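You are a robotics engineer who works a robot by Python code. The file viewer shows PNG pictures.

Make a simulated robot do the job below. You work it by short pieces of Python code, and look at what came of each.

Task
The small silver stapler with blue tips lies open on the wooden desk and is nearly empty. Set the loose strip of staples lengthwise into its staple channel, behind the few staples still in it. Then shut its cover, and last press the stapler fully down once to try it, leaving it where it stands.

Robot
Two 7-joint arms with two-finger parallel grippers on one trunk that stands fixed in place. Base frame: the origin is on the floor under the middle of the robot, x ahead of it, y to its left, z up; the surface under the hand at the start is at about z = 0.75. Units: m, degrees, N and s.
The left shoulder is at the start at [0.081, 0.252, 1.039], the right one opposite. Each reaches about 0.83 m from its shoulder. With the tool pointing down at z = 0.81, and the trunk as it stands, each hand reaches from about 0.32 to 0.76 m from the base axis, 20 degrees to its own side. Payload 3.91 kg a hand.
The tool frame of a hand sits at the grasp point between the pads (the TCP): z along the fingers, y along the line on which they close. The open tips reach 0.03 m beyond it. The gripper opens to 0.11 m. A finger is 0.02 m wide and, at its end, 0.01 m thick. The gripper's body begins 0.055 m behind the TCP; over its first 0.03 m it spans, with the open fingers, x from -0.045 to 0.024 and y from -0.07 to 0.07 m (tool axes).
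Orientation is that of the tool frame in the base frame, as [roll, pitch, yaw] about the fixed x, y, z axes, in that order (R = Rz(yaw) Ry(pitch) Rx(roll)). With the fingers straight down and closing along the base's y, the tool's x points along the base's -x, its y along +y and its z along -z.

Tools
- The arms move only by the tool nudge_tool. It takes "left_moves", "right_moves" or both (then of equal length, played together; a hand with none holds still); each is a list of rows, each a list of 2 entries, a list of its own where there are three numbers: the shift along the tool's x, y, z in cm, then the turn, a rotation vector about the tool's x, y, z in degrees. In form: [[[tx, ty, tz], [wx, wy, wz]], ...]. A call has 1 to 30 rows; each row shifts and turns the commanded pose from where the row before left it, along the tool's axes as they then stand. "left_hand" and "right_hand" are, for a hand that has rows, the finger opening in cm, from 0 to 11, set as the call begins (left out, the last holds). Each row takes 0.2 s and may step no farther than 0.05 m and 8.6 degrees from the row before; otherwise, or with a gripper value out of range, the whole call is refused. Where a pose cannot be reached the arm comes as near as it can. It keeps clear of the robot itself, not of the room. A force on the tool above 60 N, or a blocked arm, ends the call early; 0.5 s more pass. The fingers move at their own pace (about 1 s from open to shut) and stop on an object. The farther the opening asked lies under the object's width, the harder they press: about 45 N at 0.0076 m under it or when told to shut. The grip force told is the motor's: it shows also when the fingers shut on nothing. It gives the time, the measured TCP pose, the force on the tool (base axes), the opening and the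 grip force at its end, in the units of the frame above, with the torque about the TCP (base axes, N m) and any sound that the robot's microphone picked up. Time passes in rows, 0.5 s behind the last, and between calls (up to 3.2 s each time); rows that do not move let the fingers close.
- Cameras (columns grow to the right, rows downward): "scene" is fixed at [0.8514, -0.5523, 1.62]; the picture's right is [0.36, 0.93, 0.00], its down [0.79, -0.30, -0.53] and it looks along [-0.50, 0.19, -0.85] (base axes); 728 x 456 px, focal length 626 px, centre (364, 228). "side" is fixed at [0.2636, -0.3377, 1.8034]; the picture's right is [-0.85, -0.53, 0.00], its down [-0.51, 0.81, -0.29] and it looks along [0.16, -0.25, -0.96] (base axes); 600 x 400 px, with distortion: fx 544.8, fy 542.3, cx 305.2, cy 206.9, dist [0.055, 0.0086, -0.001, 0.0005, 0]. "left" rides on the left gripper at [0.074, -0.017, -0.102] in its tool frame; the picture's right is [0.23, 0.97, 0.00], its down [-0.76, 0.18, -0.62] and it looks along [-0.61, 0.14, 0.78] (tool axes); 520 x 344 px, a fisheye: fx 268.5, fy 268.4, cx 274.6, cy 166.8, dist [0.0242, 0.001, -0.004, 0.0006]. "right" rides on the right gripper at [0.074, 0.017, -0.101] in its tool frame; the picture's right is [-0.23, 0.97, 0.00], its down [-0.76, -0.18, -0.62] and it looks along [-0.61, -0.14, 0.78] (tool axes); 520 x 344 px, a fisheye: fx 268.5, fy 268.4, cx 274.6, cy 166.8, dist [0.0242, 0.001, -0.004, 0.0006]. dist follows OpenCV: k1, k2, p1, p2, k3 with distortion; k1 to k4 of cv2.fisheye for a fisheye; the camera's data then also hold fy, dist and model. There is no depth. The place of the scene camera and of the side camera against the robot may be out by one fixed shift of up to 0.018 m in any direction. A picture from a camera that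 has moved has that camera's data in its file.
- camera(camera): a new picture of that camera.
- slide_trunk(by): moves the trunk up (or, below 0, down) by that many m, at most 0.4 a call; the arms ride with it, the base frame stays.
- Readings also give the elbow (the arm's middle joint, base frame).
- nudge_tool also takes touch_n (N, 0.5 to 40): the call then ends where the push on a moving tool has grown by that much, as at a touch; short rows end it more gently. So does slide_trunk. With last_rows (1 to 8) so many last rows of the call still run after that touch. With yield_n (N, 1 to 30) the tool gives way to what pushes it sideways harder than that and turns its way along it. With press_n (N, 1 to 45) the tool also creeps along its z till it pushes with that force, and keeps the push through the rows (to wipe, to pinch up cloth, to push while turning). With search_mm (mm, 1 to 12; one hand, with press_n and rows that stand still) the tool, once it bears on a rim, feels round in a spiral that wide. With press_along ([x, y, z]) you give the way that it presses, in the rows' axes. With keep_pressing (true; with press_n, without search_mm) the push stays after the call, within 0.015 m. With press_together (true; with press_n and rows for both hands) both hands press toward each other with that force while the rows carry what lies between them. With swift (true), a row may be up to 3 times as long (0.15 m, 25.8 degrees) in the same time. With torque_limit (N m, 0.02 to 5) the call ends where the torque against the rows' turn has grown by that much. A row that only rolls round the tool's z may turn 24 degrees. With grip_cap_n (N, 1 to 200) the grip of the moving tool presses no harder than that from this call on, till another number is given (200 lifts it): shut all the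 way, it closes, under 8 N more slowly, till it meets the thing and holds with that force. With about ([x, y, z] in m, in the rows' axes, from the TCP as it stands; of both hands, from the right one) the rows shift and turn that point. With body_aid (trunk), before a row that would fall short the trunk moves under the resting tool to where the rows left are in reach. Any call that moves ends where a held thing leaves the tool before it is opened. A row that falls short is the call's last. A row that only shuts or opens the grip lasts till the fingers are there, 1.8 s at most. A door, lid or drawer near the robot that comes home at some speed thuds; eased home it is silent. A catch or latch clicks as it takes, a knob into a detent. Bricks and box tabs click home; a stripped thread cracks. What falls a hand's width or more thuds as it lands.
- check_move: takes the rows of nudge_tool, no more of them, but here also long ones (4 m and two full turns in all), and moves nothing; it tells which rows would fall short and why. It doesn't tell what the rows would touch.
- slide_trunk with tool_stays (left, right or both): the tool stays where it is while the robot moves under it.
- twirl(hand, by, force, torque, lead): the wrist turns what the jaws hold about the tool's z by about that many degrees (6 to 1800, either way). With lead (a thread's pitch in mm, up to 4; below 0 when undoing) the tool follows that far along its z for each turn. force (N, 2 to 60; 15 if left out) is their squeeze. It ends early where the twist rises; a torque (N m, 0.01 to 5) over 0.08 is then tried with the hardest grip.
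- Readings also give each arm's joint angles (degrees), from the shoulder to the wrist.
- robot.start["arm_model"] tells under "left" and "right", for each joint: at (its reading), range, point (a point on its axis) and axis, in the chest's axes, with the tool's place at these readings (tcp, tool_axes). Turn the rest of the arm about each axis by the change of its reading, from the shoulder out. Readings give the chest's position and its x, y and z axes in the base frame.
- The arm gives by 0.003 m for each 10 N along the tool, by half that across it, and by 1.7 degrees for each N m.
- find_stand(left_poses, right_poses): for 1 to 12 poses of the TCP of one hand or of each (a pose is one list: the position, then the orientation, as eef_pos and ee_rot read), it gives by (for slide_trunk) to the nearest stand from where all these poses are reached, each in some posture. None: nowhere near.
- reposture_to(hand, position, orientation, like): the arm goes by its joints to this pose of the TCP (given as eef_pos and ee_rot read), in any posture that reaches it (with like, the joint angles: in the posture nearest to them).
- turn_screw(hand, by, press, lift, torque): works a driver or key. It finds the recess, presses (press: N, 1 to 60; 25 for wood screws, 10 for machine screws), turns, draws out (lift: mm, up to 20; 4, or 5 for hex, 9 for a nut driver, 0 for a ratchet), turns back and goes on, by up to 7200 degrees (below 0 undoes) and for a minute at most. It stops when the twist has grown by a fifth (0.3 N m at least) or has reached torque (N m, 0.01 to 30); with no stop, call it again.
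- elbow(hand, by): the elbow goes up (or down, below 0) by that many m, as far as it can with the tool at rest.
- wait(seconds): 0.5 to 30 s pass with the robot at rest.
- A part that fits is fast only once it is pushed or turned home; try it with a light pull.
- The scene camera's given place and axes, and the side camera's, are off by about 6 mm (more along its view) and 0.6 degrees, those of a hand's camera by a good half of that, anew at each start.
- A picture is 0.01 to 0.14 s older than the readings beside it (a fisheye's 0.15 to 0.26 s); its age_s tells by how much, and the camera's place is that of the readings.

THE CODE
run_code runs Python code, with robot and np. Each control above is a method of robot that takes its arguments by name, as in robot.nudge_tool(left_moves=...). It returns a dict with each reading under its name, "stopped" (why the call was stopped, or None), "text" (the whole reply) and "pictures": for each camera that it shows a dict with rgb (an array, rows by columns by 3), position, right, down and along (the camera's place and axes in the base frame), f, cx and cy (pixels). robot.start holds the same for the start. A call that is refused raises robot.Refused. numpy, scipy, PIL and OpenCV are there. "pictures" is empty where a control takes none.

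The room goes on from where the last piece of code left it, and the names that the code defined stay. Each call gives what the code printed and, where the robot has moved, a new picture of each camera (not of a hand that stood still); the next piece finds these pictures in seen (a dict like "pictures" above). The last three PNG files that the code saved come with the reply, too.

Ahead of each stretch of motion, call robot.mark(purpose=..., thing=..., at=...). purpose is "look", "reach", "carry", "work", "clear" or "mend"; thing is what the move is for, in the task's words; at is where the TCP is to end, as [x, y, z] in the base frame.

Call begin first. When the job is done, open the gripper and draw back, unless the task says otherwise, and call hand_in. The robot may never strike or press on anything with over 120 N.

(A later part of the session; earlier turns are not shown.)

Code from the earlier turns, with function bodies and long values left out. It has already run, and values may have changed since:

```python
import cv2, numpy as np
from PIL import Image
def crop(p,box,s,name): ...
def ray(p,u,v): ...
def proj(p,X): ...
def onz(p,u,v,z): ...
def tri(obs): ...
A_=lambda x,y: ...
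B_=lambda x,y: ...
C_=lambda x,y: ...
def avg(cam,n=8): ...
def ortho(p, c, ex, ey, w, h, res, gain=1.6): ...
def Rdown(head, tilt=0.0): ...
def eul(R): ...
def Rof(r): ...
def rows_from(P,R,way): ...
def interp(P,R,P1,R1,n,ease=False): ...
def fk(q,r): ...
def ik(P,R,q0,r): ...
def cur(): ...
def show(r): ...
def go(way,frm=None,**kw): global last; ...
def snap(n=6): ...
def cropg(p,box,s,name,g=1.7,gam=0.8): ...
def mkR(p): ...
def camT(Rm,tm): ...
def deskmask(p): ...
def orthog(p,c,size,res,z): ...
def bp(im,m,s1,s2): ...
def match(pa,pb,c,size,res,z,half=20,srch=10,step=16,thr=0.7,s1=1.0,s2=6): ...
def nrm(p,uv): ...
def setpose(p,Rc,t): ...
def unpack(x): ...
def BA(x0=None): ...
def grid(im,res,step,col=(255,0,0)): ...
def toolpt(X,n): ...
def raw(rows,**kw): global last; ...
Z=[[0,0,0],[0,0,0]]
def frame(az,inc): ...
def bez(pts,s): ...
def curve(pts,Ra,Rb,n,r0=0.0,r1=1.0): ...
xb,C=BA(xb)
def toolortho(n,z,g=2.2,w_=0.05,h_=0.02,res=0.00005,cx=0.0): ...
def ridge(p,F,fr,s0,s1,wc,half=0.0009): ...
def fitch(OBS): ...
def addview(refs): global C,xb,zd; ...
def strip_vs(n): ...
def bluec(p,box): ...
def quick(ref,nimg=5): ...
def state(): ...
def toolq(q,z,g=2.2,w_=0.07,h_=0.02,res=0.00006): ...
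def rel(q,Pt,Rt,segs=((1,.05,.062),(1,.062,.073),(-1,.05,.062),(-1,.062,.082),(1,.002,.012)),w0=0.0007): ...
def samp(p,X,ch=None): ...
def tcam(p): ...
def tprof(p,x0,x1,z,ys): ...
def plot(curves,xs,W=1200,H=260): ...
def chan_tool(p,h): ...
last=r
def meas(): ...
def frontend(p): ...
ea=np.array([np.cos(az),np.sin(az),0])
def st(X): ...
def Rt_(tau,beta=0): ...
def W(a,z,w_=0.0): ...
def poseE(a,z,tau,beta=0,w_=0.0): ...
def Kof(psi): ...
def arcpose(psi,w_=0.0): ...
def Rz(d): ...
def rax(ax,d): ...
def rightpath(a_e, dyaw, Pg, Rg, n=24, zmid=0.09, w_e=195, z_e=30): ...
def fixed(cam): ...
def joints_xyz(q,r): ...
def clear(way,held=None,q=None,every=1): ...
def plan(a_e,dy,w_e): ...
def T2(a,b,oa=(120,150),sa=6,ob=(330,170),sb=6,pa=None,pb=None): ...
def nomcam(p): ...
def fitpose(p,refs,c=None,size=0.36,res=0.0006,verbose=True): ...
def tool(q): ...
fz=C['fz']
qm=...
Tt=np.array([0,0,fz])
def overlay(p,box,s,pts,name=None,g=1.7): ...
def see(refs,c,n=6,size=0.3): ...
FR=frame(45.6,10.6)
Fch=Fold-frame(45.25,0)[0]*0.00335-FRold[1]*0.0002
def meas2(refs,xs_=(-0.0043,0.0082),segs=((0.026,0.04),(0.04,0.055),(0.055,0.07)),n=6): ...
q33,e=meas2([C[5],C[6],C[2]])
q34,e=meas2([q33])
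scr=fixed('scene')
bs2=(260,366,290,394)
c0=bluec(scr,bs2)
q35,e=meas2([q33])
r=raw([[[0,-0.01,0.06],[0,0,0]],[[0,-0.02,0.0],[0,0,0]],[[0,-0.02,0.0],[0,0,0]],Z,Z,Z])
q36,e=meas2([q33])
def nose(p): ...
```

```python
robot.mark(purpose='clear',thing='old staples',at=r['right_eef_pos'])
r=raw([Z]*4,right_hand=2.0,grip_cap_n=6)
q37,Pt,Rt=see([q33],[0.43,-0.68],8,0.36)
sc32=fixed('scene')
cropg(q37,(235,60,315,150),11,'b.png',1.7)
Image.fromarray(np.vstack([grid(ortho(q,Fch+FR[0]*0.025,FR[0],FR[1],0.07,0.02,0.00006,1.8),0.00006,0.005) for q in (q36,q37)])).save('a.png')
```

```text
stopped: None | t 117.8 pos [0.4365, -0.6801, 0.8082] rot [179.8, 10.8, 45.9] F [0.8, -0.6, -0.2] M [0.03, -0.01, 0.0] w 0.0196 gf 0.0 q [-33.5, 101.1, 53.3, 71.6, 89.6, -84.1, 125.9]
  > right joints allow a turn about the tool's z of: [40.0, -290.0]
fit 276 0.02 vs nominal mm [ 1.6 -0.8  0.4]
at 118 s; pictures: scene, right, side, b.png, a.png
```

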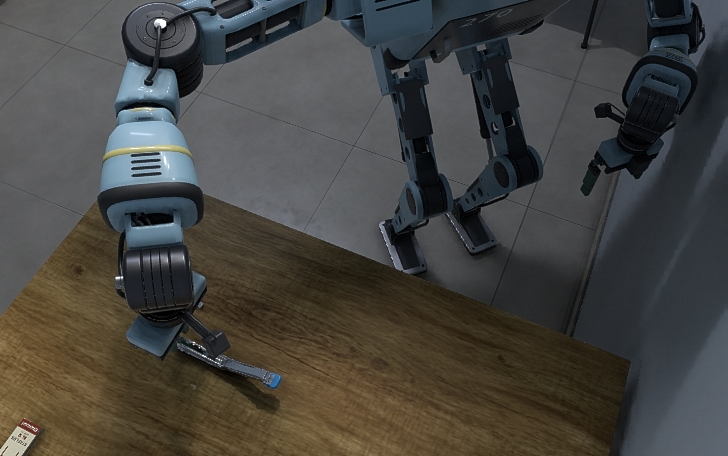

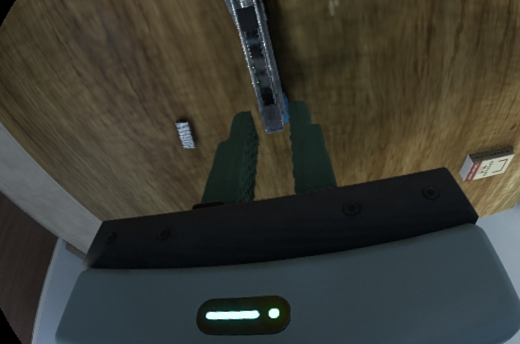

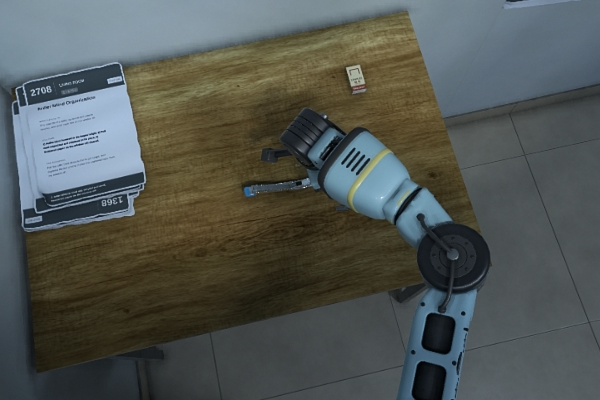

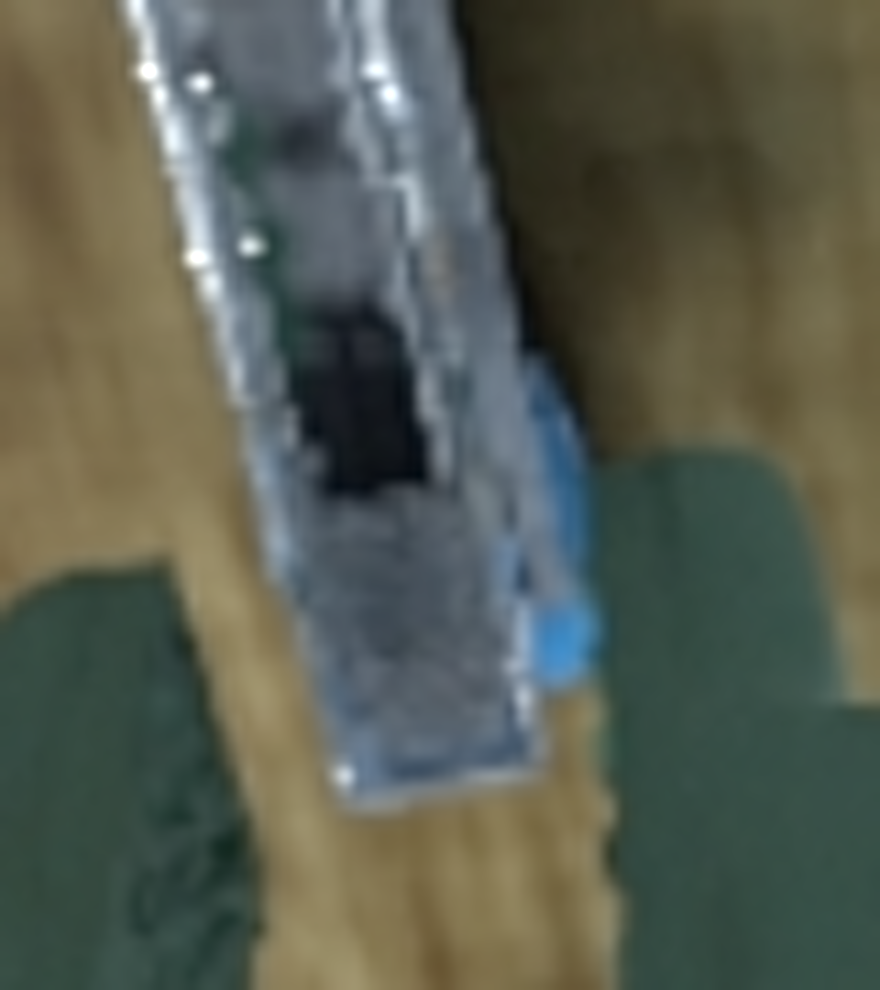

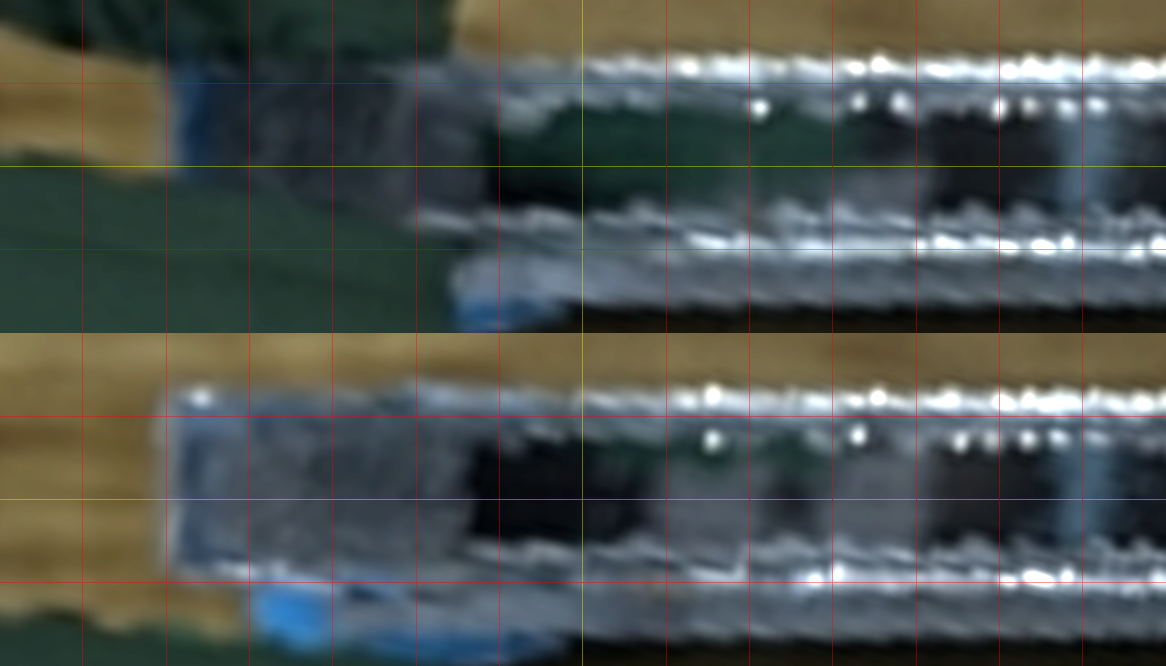

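```python
R10=Rdown(44.2-10.5-180);Tg=W(-96.1,2.0,66.4)-(Rz(-10.5)@ea)*0.0005
Pe=Tg-R10@Tt+[0,0,0.001]
way=curve([Pt,Pt+FR[2]*0.03,Pe+[0,0,0.06],Pe],Pt*0+Rt if False else Rt,R10,12,0.15,0.8)
clear(way,np.array([[x,y,fz] for x in(-.01,.01) for y in(-.02,.02)]),every=1)
robot.mark(purpose='mend',thing='loose strip of staples',at=list(map(float,Pe)))
r=go(way+[way[-1]]*3,frm=(Pt,Rt));cmd=way[-1]
q38,Pt,Rt=see([C[2],C[4],qm],[0.34,-0.65]);d=st(Pt+Rt@Tt)-st(Tg);print('tip vs aim',d,eul(Rt),eul(R10))
hh=st(Pt+Rt@Tt)[2]
Image.fromarray(toolq(q38,fz+(hh-4.5)/1000,2.2,0.045,0.02,0.00004)).save('a.png')
cropg(fixed('scene'),(160,320,290,400),8,'b.png',1.3)
```

```text
0 [-72.  -1.  64.] body minz over desk 113 min w of low body None held minz 30 q [-33. 101.  54.  72.  89. -85. 126.] elbow [-192.  261.  308.] 0.0
1 [-72.   1.  69.] body minz over desk 118 min w of low body None held minz 35 q [-32. 100.  54.  73.  89. -86. 126.] elbow [-194.  263.  308.] 0.0
2 [-73.   6.  74.] body minz over desk 124 min w of low body None held minz 41 q [-31.  99.  54.  74.  88. -87. 127.] elbow [-200.  266.  307.] 0.0
3 [-75.  13.  79.] body minz over desk 129 min w of low body None held minz 45 q [-30.  97.  55.  76.  88. -88. 129.] elbow [-210.  272.  303.] 0.0
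4 [-78.  22.  81.] body minz over desk 133 min w of low body None held minz 48 q [-28.  94.  56.  79.  88. -89. 132.] elbow [-223.  280.  298.] 0.0
5 [-83.  33.  81.] body minz over desk 133 min w of low body None held minz 48 q [-27.  91.  57.  82.  87. -89. 134.] elbow [-235.  290.  291.] 0.0
6 [-87.  43.  78.] body minz over desk 131 min w of low body None held minz 45 q [-27.  88.  58.  85.  87. -89. 136.] elbow [-247.  300.  283.] 0.0
7 [-91.  53.  72.] body minz over desk 126 min w of low body None held minz 39 q [-26.  85.  58.  88.  87. -89. 138.] elbow [-257.  309.  275.] 0.0
8 [-94.  60.  63.] body minz over desk 118 min w of low body None held minz 31 q [-27.  83.  58.  89.  87. -87. 140.] elbow [-264.  316.  269.] 0.0
9 [-96.  64.  53.] body minz over desk 108 min w of low body None held minz 21 q [-27.  82.  57.  90.  86. -86. 140.] elbow [-267.  320.  267.] 0.0
10 [-96.  66.  43.] body minz over desk 98 min w of low body None held minz 11 q [-28.  82.  56.  90.  86. -84. 140.] elbow [-268.  320.  266.] 0.0
11 [-97.  66.  35.] body minz over desk 90 min w of low body None held minz 3 q [-28.  82.  55.  90.  86. -83. 140.] elbow [-268.  320.  266.] 0.0
stopped: None | t 120.9 pos [0.3737, -0.6478, 0.7824] rot [-179.7, 0.4, 33.9] F [0.3, -0.4, 0.3] M [0.02, 0.01, -0.02] w 0.0196 gf 0.1 q [-27.7, 83.2, 53.2, 89.3, 86.8, -82.3, 140.0]
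  > right joints allow a turn about the tool's z of: [30.0, -310.0]
fit 283 0.027 vs nominal mm [ 1.5 -0.3 -0.6]
tip vs aim [-0.0604  0.1811  0.3577] [-179.7363    0.2619   33.738 ] [180.    0.   33.7]
at 121 s; pictures: scene, right, side, a.png, b.png
```

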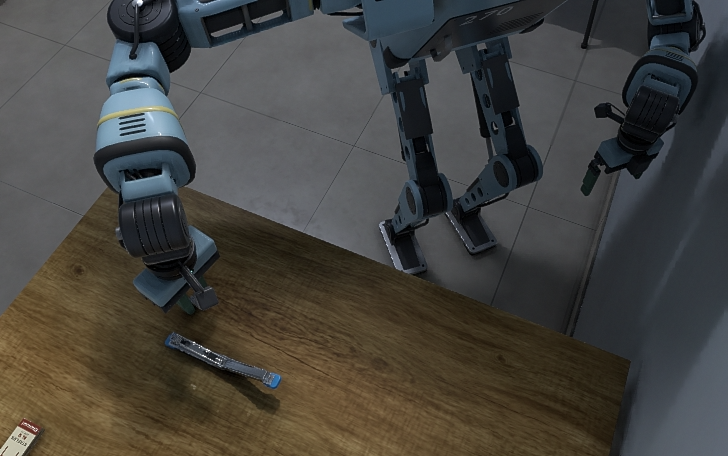

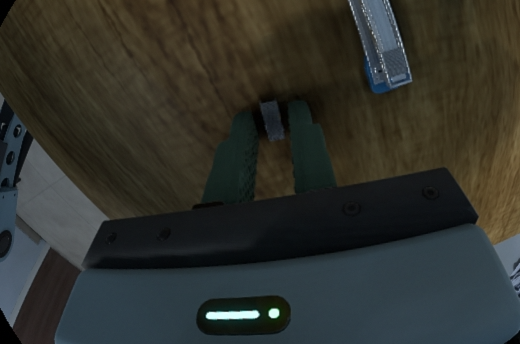

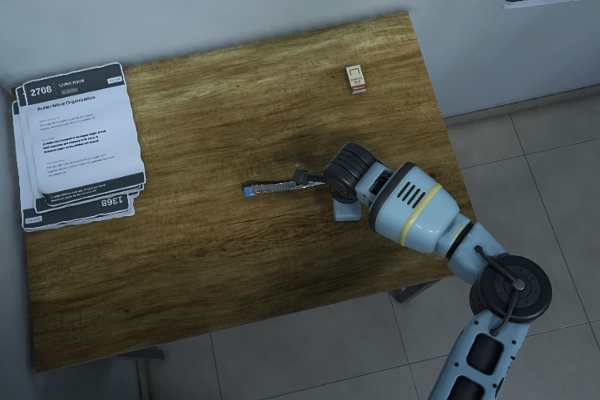

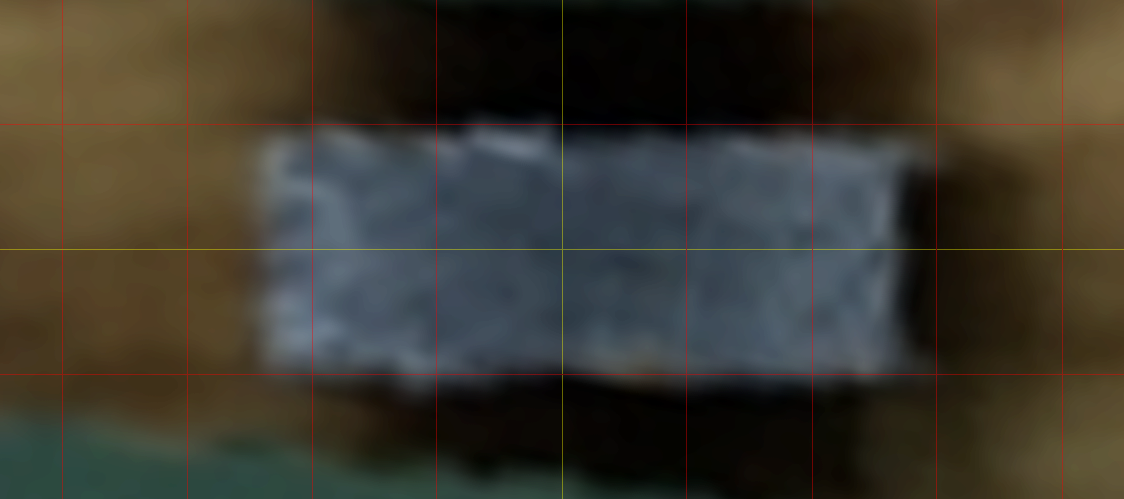

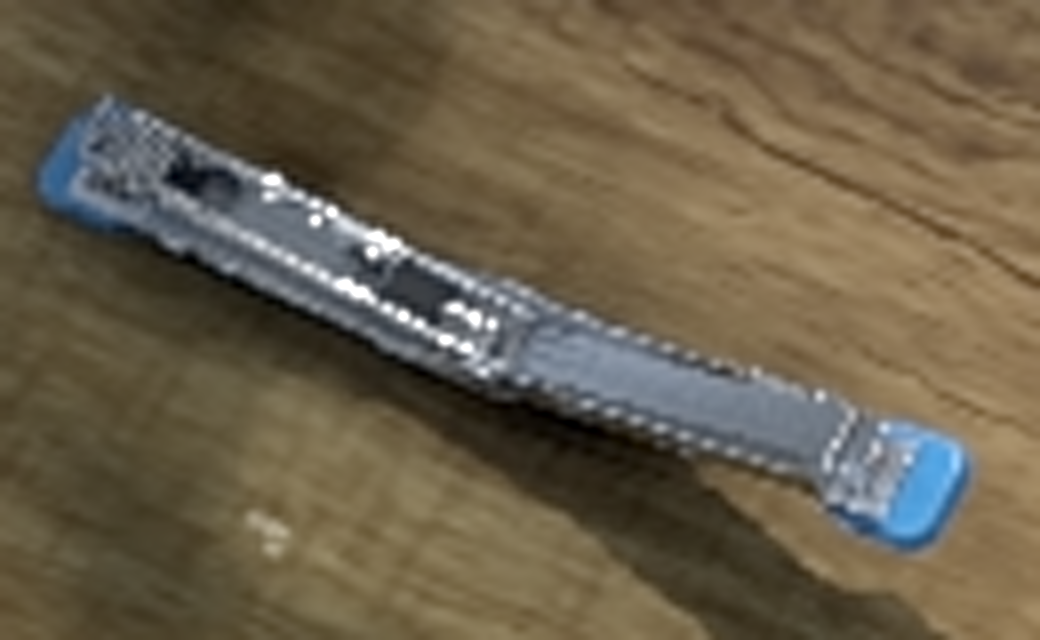

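```python
r=raw([Z]*2,right_hand=0.0,grip_cap_n=10)
q39,Pt,Rt=see([q38],[0.34,-0.65]);hh=st(Pt+Rt@Tt)[2];print('tip height',hh)
zb=fz+hh/1000
# update the channel line after its small turn
Fch=Fch+FR[1]*0.00083;FR=frame(45.6-0.41,10.6);Rch=np.stack([FR[0],-FR[1],-FR[2]],1)
Image.fromarray(np.vstack([grid(ortho(q,Fch+FR[0]*0.02,FR[0],FR[1],0.055,0.02,0.00005,1.6),0.00005,0.005) for q in (q38,)]+[toolq(q39,zb-0.0045,2.2,0.055,0.02,0.00005)])).save('a.png')
```

```text
stopped: None | t 122.3 pos [0.3737, -0.6478, 0.7825] rot [-179.7, 0.4, 33.9] F [-0.3, 0.3, 0.4] M [0.03, -0.01, -0.01] w 0.0092 gf 8.8 q [-27.7, 83.2, 53.2, 89.3, 86.8, -82.3, 140.0]
  > right joints allow a turn about the tool's z of: [30.0, -310.0]
fit 136 0.017 vs nominal mm [ 1.6 -0.2 -0.3]
tip height 2.666633680016406
at 122 s; pictures: scene, right, side, a.png
```

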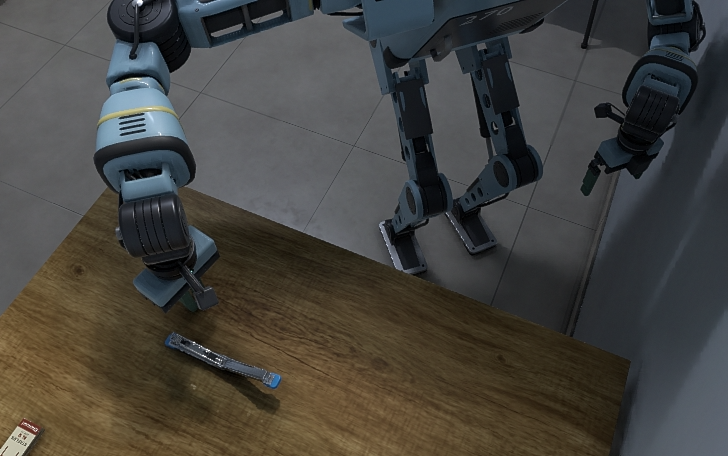

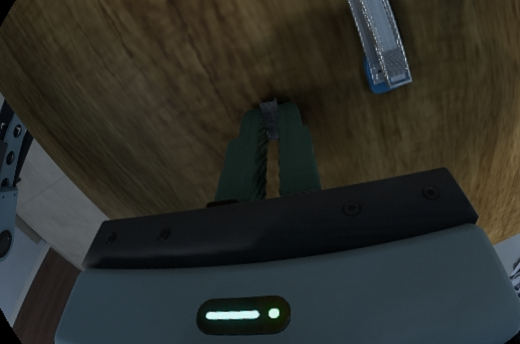

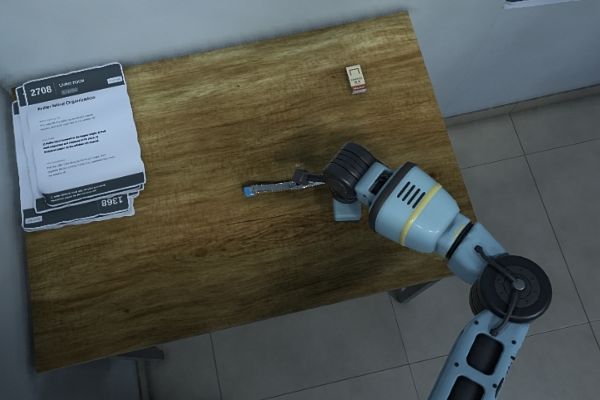

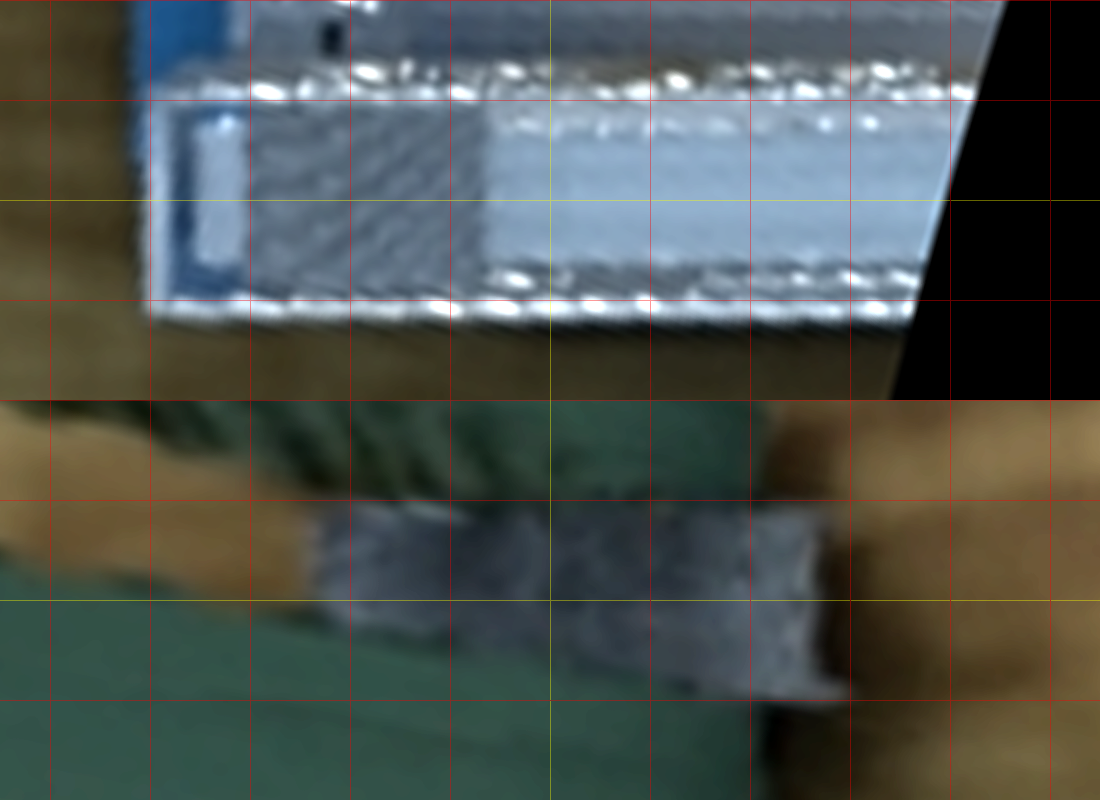

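```python
Ph=Fch+FR[0]*0.0325+FR[2]*(zb+0.0045)+FR[1]*0.0004
way=curve([Pt,Pt+[0,0,0.06],Ph+FR[2]*0.03,Ph],Rt,Rch,12,0.12,0.85)
clear(way,np.array([[0.013,0,zb],[-0.013,0,zb]]),every=2)
robot.mark(purpose='mend',thing='strip of staples into the staple channel',at=list(map(float,Ph-FR[2]*0.006)))
r=go(way+[way[-1]]*3,frm=(Pt,Rt));cmd=way[-1]
SG=((0.05,0.06),(0.06,0.07),(0.07,0.082))
q40,e=meas2([C[5],C[6],q33],(-0.012,0.0133),SG);chan_tool(q40,e[1][2])
Image.fromarray(np.vstack([grid(ortho(q40,Fch+FR[0]*0.04,FR[0],FR[1],0.11,0.024,0.0001,1.6),0.0001,0.005),toolq(q40,zb-0.0045,2.2,0.066,0.02,0.00006)[:,:1100]])).save('a.png')
```

```text
0 [-96.  66.  43.] body minz over desk 97 min w of low body None held minz 8 q [-27.  83.  54.  89.  87. -83. 140.] elbow [-266.  319.  272.] 0.0
2 [-91.  60.  63.] body minz over desk 117 min w of low body None held minz 28 q [-26.  85.  56.  89.  87. -87. 139.] elbow [-260.  313.  277.] 0.0
4 [-78.  44.  78.] body minz over desk 131 min w of low body None held minz 43 q [-27.  90.  55.  85.  87. -88. 137.] elbow [-240.  295.  293.] 0.0
6 [-62.  22.  82.] body minz over desk 133 min w of low body None held minz 46 q [-29.  97.  54.  79.  89. -87. 133.] elbow [-211.  274.  309.] 0.0
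8 [-50.   6.  76.] body minz over desk 125 min w of low body None held minz 39 q [-32. 102.  53.  74.  91. -85. 130.] elbow [-185.  259.  318.] 0.0
10 [-47.  -0.  65.] body minz over desk 115 min w of low body None held minz 29 q [-34. 104.  52.  71.  92. -83. 129.] elbow [-175.  254.  318.] 0.0
11 [-48.  -1.  62.] body minz over desk 111 min w of low body None held minz 25 q [-35. 104.  52.  71.  92. -83. 129.] elbow [-174.  254.  317.] 0.0
stopped: None | t 125.4 pos [0.4548, -0.6625, 0.8089] rot [179.9, 10.7, 45.1] F [-0.5, 0.5, 0.1] M [0.0, 0.03, 0.01] w 0.0092 gf 9.3 q [-36.6, 103.9, 55.8, 71.1, 90.9, -84.1, 128.8]
  > right joints allow a turn about the tool's z of: [40.0, -300.0]
fit 834 0.021 vs nominal mm [ 1.2  0.1 -1.1]
ends [20.41 -0.28  4.74] [45.71 -0.34  4.76] rims [[55.0, 5.29, -5.26], [65.0, 5.43, -5.27], [76.0, 5.32, -5.32]]
offset m front/rear [0.35, 0.39] rot [ 0.04 -0.03 -0.16] chan yaw -0.05
rims -5.4 5.25 edges -6.01 -5.88 strip off rear/front 0.37 0.33
at 125 s; pictures: scene, right, side, a.png
```

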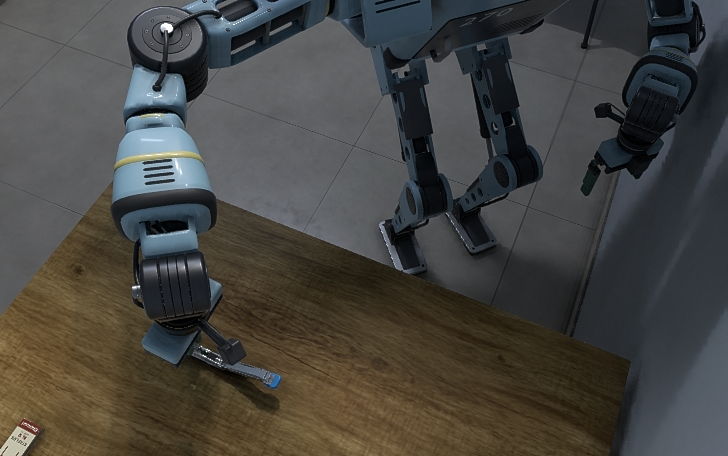

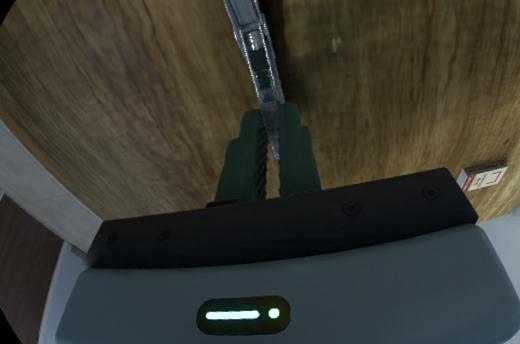

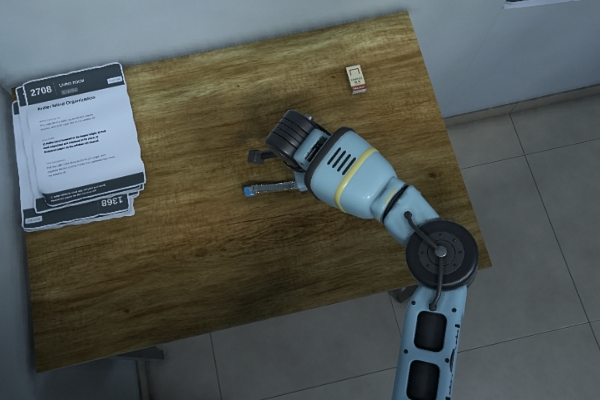

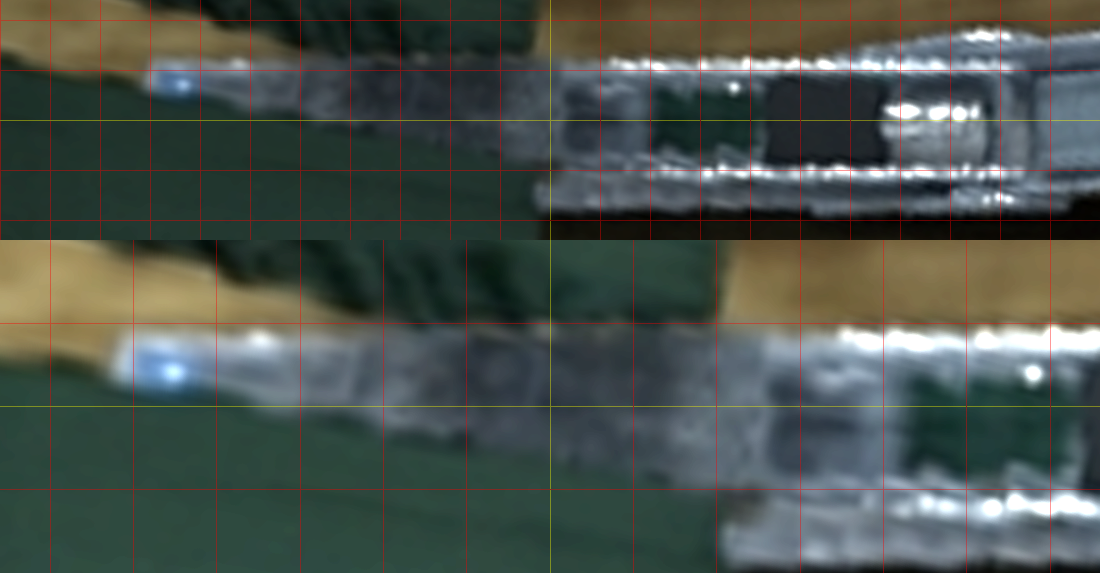

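```python
import inspect
q41,e=meas2([q40],(-0.012,0.0133),SG)
print(nose(q41), cur()[0], cmd[0])
cropg(q41,(130,60,430,300),3,'a.png')
Image.fromarray(q41['rgb']).resize((1040,688)).save('b.png')
```

```text
fit 308 0.008 vs nominal mm [ 1.2  0.1 -1.1]
ends [20.41 -0.27  4.74] [45.71 -0.34  4.76] rims [[55.0, 5.29, -5.25], [65.0, 5.44, -5.27], [76.0, 5.32, -5.32]]
offset m front/rear [0.35, 0.39] rot [ 0.04 -0.03 -0.15] chan yaw -0.05
0.85 [ 0.4548 -0.6625  0.8089] [ 0.4537 -0.6618  0.8081]
at 125 s; pictures: a.png, b.png
```

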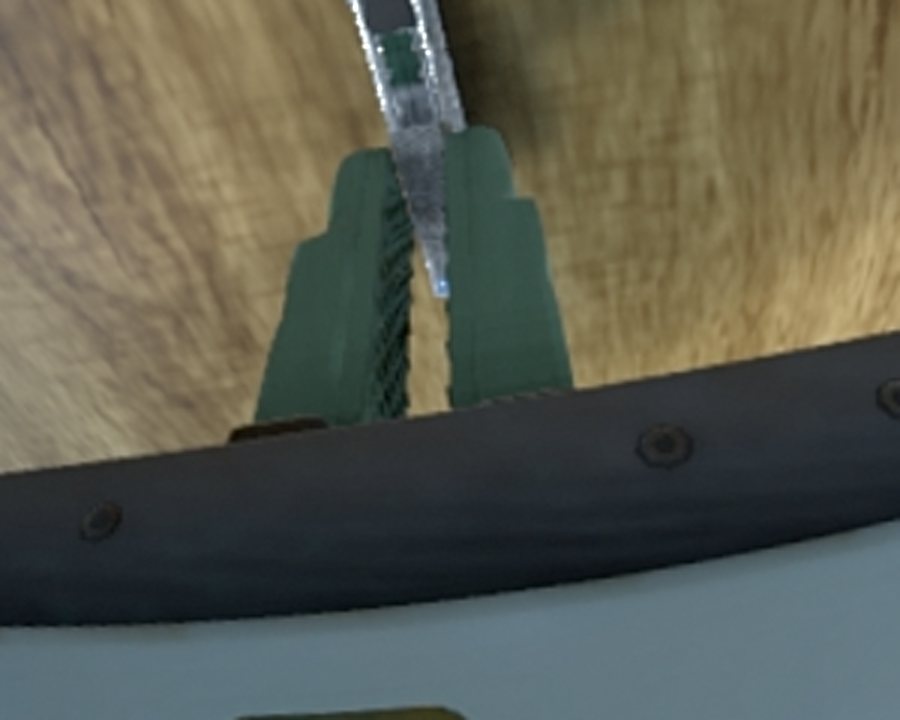

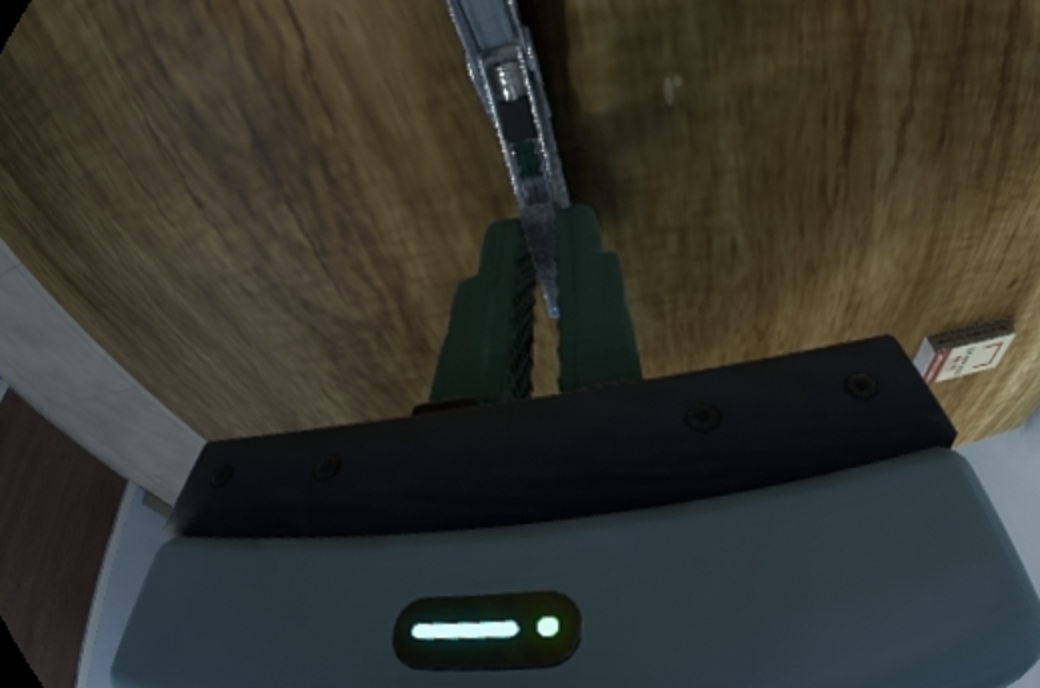

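```python
print(nose(q40))
robot.mark(purpose='mend',thing='strip of staples into the staple channel',at=list(map(float,cur()[0]+cur()[1][:,2]*0.006)))
r=raw([[[0,-0.005,0.12],[0,0,0]]]*3+[Z]*3)
q42,e=meas2([q40,q41],(-0.012,0.0133),SG);print(nose(q42))
```

```text
0.9
stopped: None | t 126.7 pos [0.4536, -0.6619, 0.8051] rot [179.9, 10.7, 45.1] F [0.1, -0.1, -0.6] M [0.01, 0.0, -0.02] w 0.0092 gf 9.1 q [-36.9, 103.8, 55.6, 71.4, 91.0, -83.6, 129.0]
  > right joints allow a turn about the tool's z of: [40.0, -300.0]
fit 586 0.016 vs nominal mm [ 0.5 -0.   0.7]
ends [20.74  0.67  1.28] [46.04  0.6   1.29] rims [[55.0, 5.35, -5.28], [65.0, 5.45, -5.3], [76.0, 5.34, -5.26]]
offset m front/rear [-0.62, -0.55] rot [ 0.05 -0.02 -0.15] chan yaw 0.0
1.8
at 127 s; pictures: scene, right, side
```

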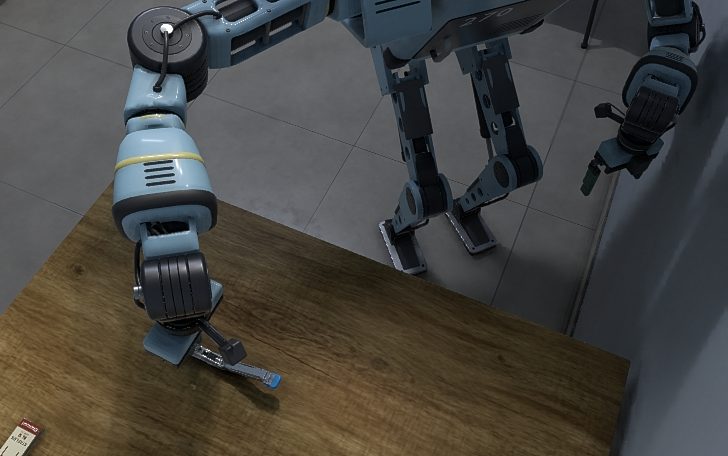

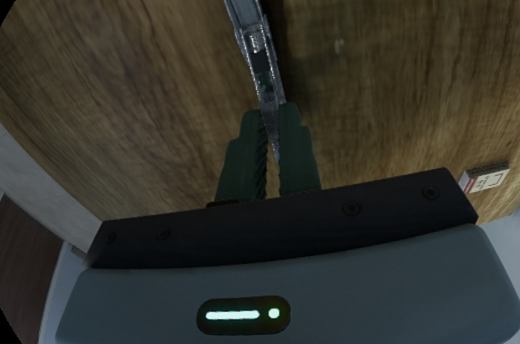

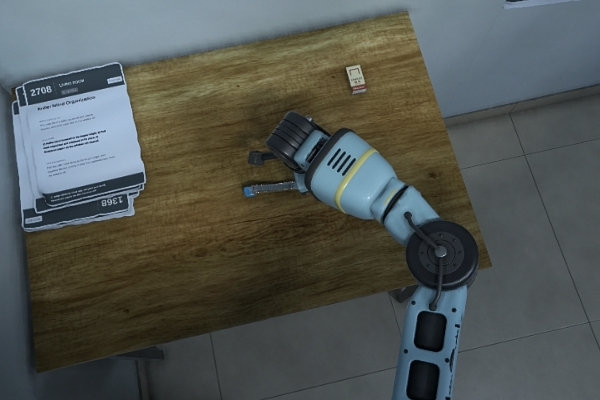

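```python
r=raw([[[0,0.025,0.01],[0,0,0]]]*3+[Z]*3)
q43,e=meas2([q40,q41,q42],(-0.012,0.0133),SG);print(nose(q43))
```

```text
stopped: None | t 128.0 pos [0.454, -0.6623, 0.8054] rot [179.9, 10.7, 45.1] F [-0.2, -0.4, -1.0] M [0.01, -0.04, 0.01] w 0.0092 gf 9.3 q [-37.0, 104.0, 55.6, 71.0, 91.1, -83.5, 128.9]
  > right joints allow a turn about the tool's z of: [40.0, -300.0]
fit 881 0.015 vs nominal mm [ 1.8 -0.6 -0.7]
ends [21.17 -0.23  1.36] [46.47 -0.3   1.37] rims [[55.0, 5.32, -5.31], [65.0, 5.39, -5.32], [76.0, 5.32, -5.3]]
offset m front/rear [0.24, 0.31] rot [ 0.05 -0.02 -0.15] chan yaw 0.01
0.2
at 128 s; pictures: scene, side
```

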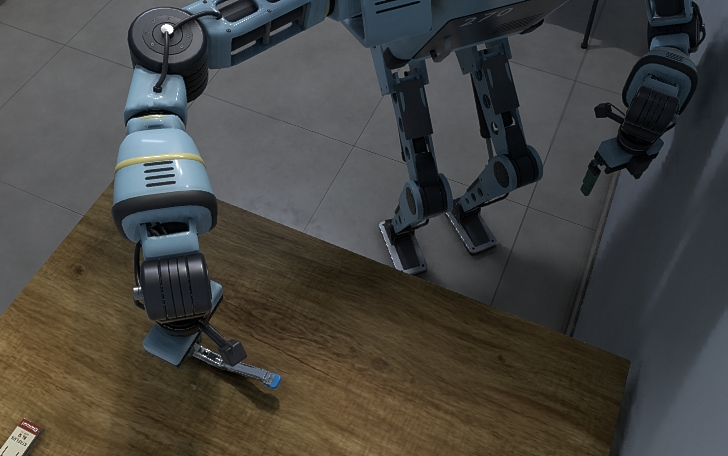

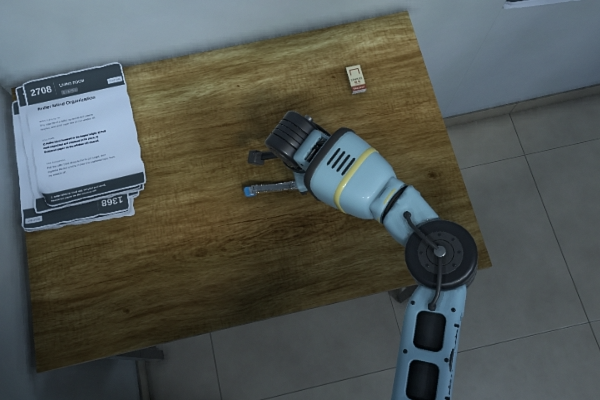

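```python
r=raw([[[0,0,0.07],[0,0,0]]]*4+[Z]*3)
q44,e=meas2([q40,q42,q43],(-0.012,0.0133),SG);print(nose(q44))
a=cropg(q43,(210,20,330,180),5,None);b=cropg(q44,(210,20,330,180),5,None)
Image.fromarray(np.hstack([a,b])).save('a.png')
```

```text
stopped: None | t 129.5 pos [0.4533, -0.6636, 0.8042] rot [179.9, 10.7, 45.1] F [0.1, -0.6, 0.5] M [-0.01, 0.0, -0.02] w 0.0092 gf 9.1 q [-37.3, 104.0, 55.5, 70.8, 91.2, -83.1, 128.7]
  > right joints allow a turn about the tool's z of: [40.0, -300.0]
fit 860 0.016 vs nominal mm [ 1.   0.3 -0.1]
ends [20.67 -0.61 -1.51] [45.97 -0.68 -1.5 ] rims [[55.0, 5.33, -5.3], [65.0, 5.36, -5.34], [76.0, 5.39, -5.32]]
offset m front/rear [0.59, 0.69] rot [ 0.05 -0.02 -0.16] chan yaw 0.05
-0.0
at 130 s; pictures: scene, side, a.png
```

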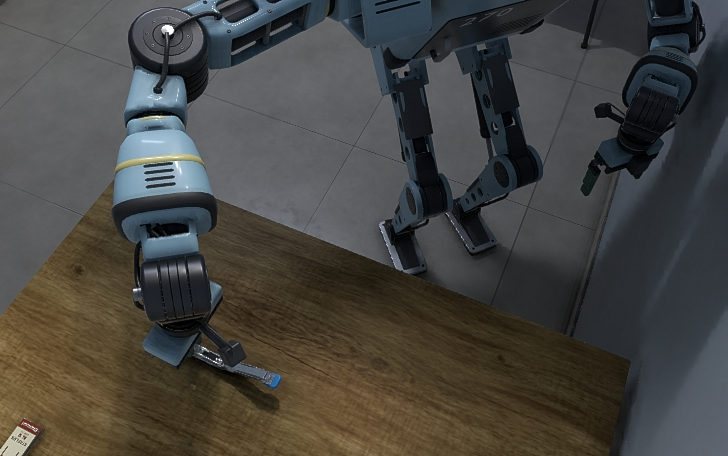

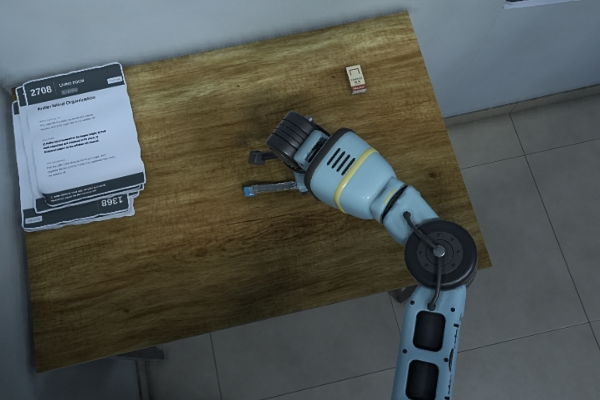

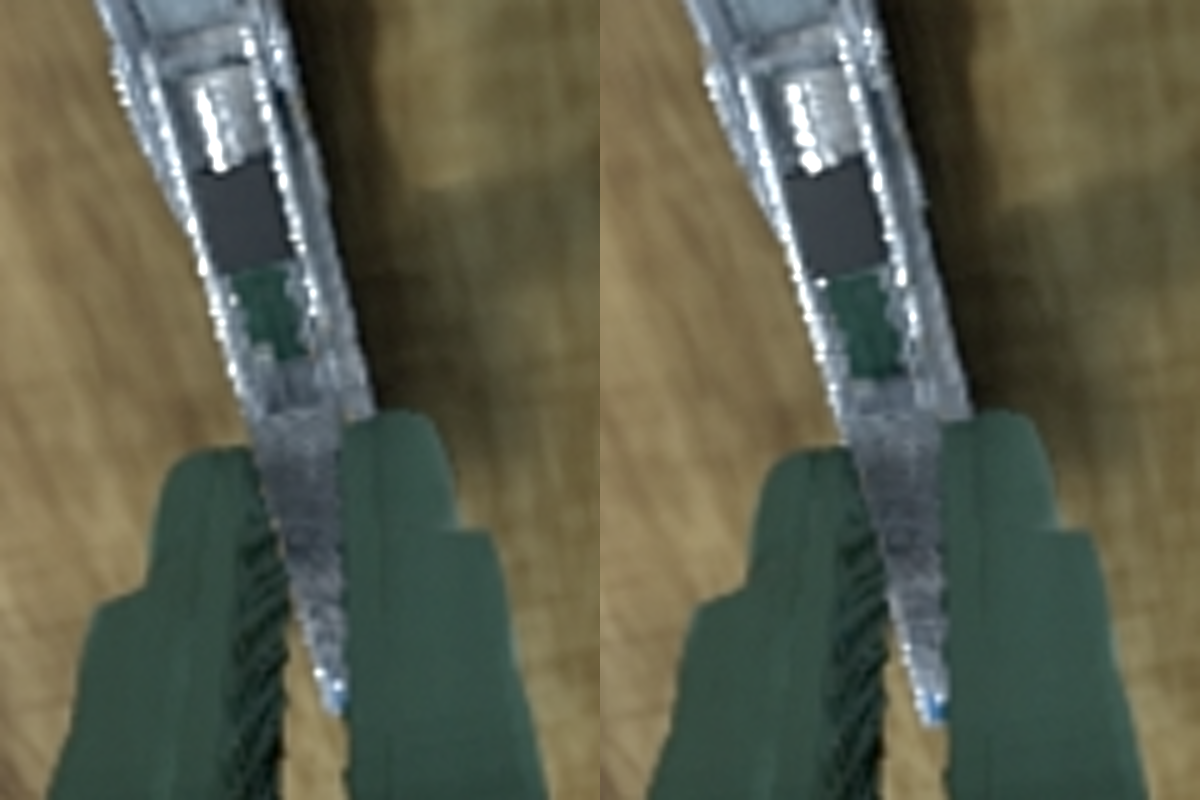

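```python
print(last['text'])
def chanimg(p,s0=-0.015,s1=0.09,hw=0.012,res=0.0001,h=0):
    ss=np.arange(s0,s1,res);ws=np.arange(-hw,hw,res)
    X=Fch+ss[None,:,None]*FR[0]+ws[:,None,None]*FR[1]+h*np.array(FR[2])
    a=samp(p,X);return np.clip((np.clip(a,0,255)/255*1.7)**0.8*255,0,255).astype(np.uint8)
Image.fromarray(np.vstack([chanimg(q) for q in (q40,q42,q43,q44)])).save('a.png')
```

```text
time: 129.5
left_eef_pos: [0.3177, 0.1904, 0.6135]
left_ee_rot: [-180.0, 0.0, -180.0]
left_contact_force: [0.2, -0.3, 0.0]
left_mean force: [0.12, -0.22, 0.13]
left_moment: [-0.01, 0.02, 0.01]
left_grip_width: 0.1098
left_grip_force: 0.0
left_joint angles: [34.9, 32.1, -37.9, 127.2, 26.7, -105.5, 49.8]
left_elbow: [0.1124, 0.4135, 0.7459]
right_eef_pos: [0.4533, -0.6636, 0.8042]
right_ee_rot: [179.9, 10.7, 45.1]
right_contact_force: [0.1, -0.6, 0.5]
right_mean force: [-0.29, -0.01, -0.14]
right_moment: [-0.01, 0.0, -0.02]
right_grip_width: 0.0092
right_grip_force: 9.1
right_joint angles: [-37.3, 104.0, 55.5, 70.8, 91.2, -83.1, 128.7]
right_elbow: [0.1843, -0.5669, 1.0565]
right joints allow a turn about the tool's z of: [40.0, -300.0]
trunk travel left (down, up): [-0.3, 0.214]
chest position: [0.065, 0.0015, 1.0489]
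chest axes: [[0.8325, 0.0, -0.554], [0.0, 1.0, 0.0], [0.554, 0.0, 0.8325]]
at 130 s; pictures: a.png
```

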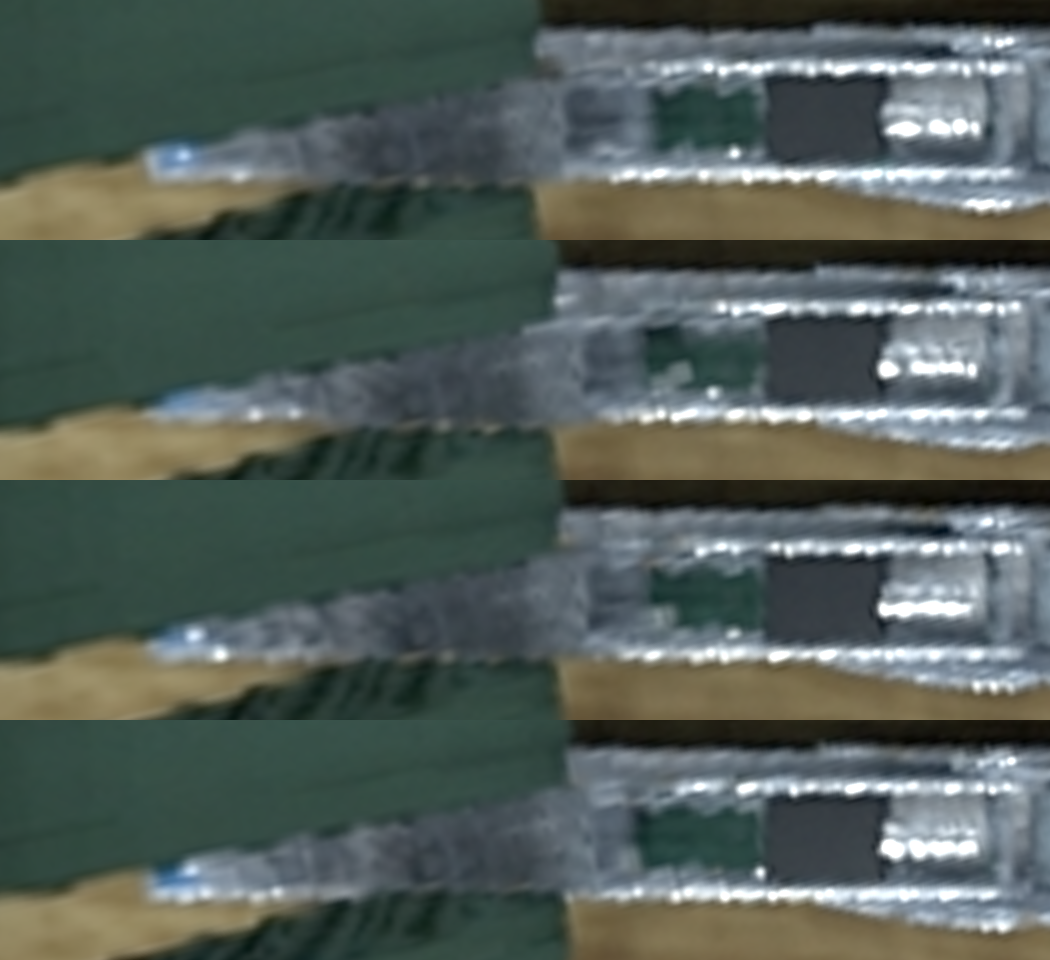

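```python
robot.mark(purpose='clear',thing='strip of staples',at=list(map(float,cur()[0])))
r=raw([Z]*4,right_hand=2.0,grip_cap_n=6)
q45,Pt,Rt=see([q40,q43,q44],[0.43,-0.68],6,0.36)
Image.fromarray(np.vstack([chanimg(q) for q in (q44,q45)])).save('a.png')
cropg(q45,(200,10,340,190),5,'b.png')
```

```text
stopped: None | t 130.7 pos [0.4533, -0.6636, 0.8042] rot [179.9, 10.7, 45.1] F [-0.2, 0.7, 0.7] M [0.01, -0.01, -0.01] w 0.0198 gf 0.0 q [-37.3, 104.0, 55.5, 70.8, 91.2, -83.1, 128.7]
  > right joints allow a turn about the tool's z of: [40.0, -300.0]
fit 830 0.015 vs nominal mm [ 1.   0.5 -0.1]
at 131 s; pictures: scene, right, side, a.png, b.png
```

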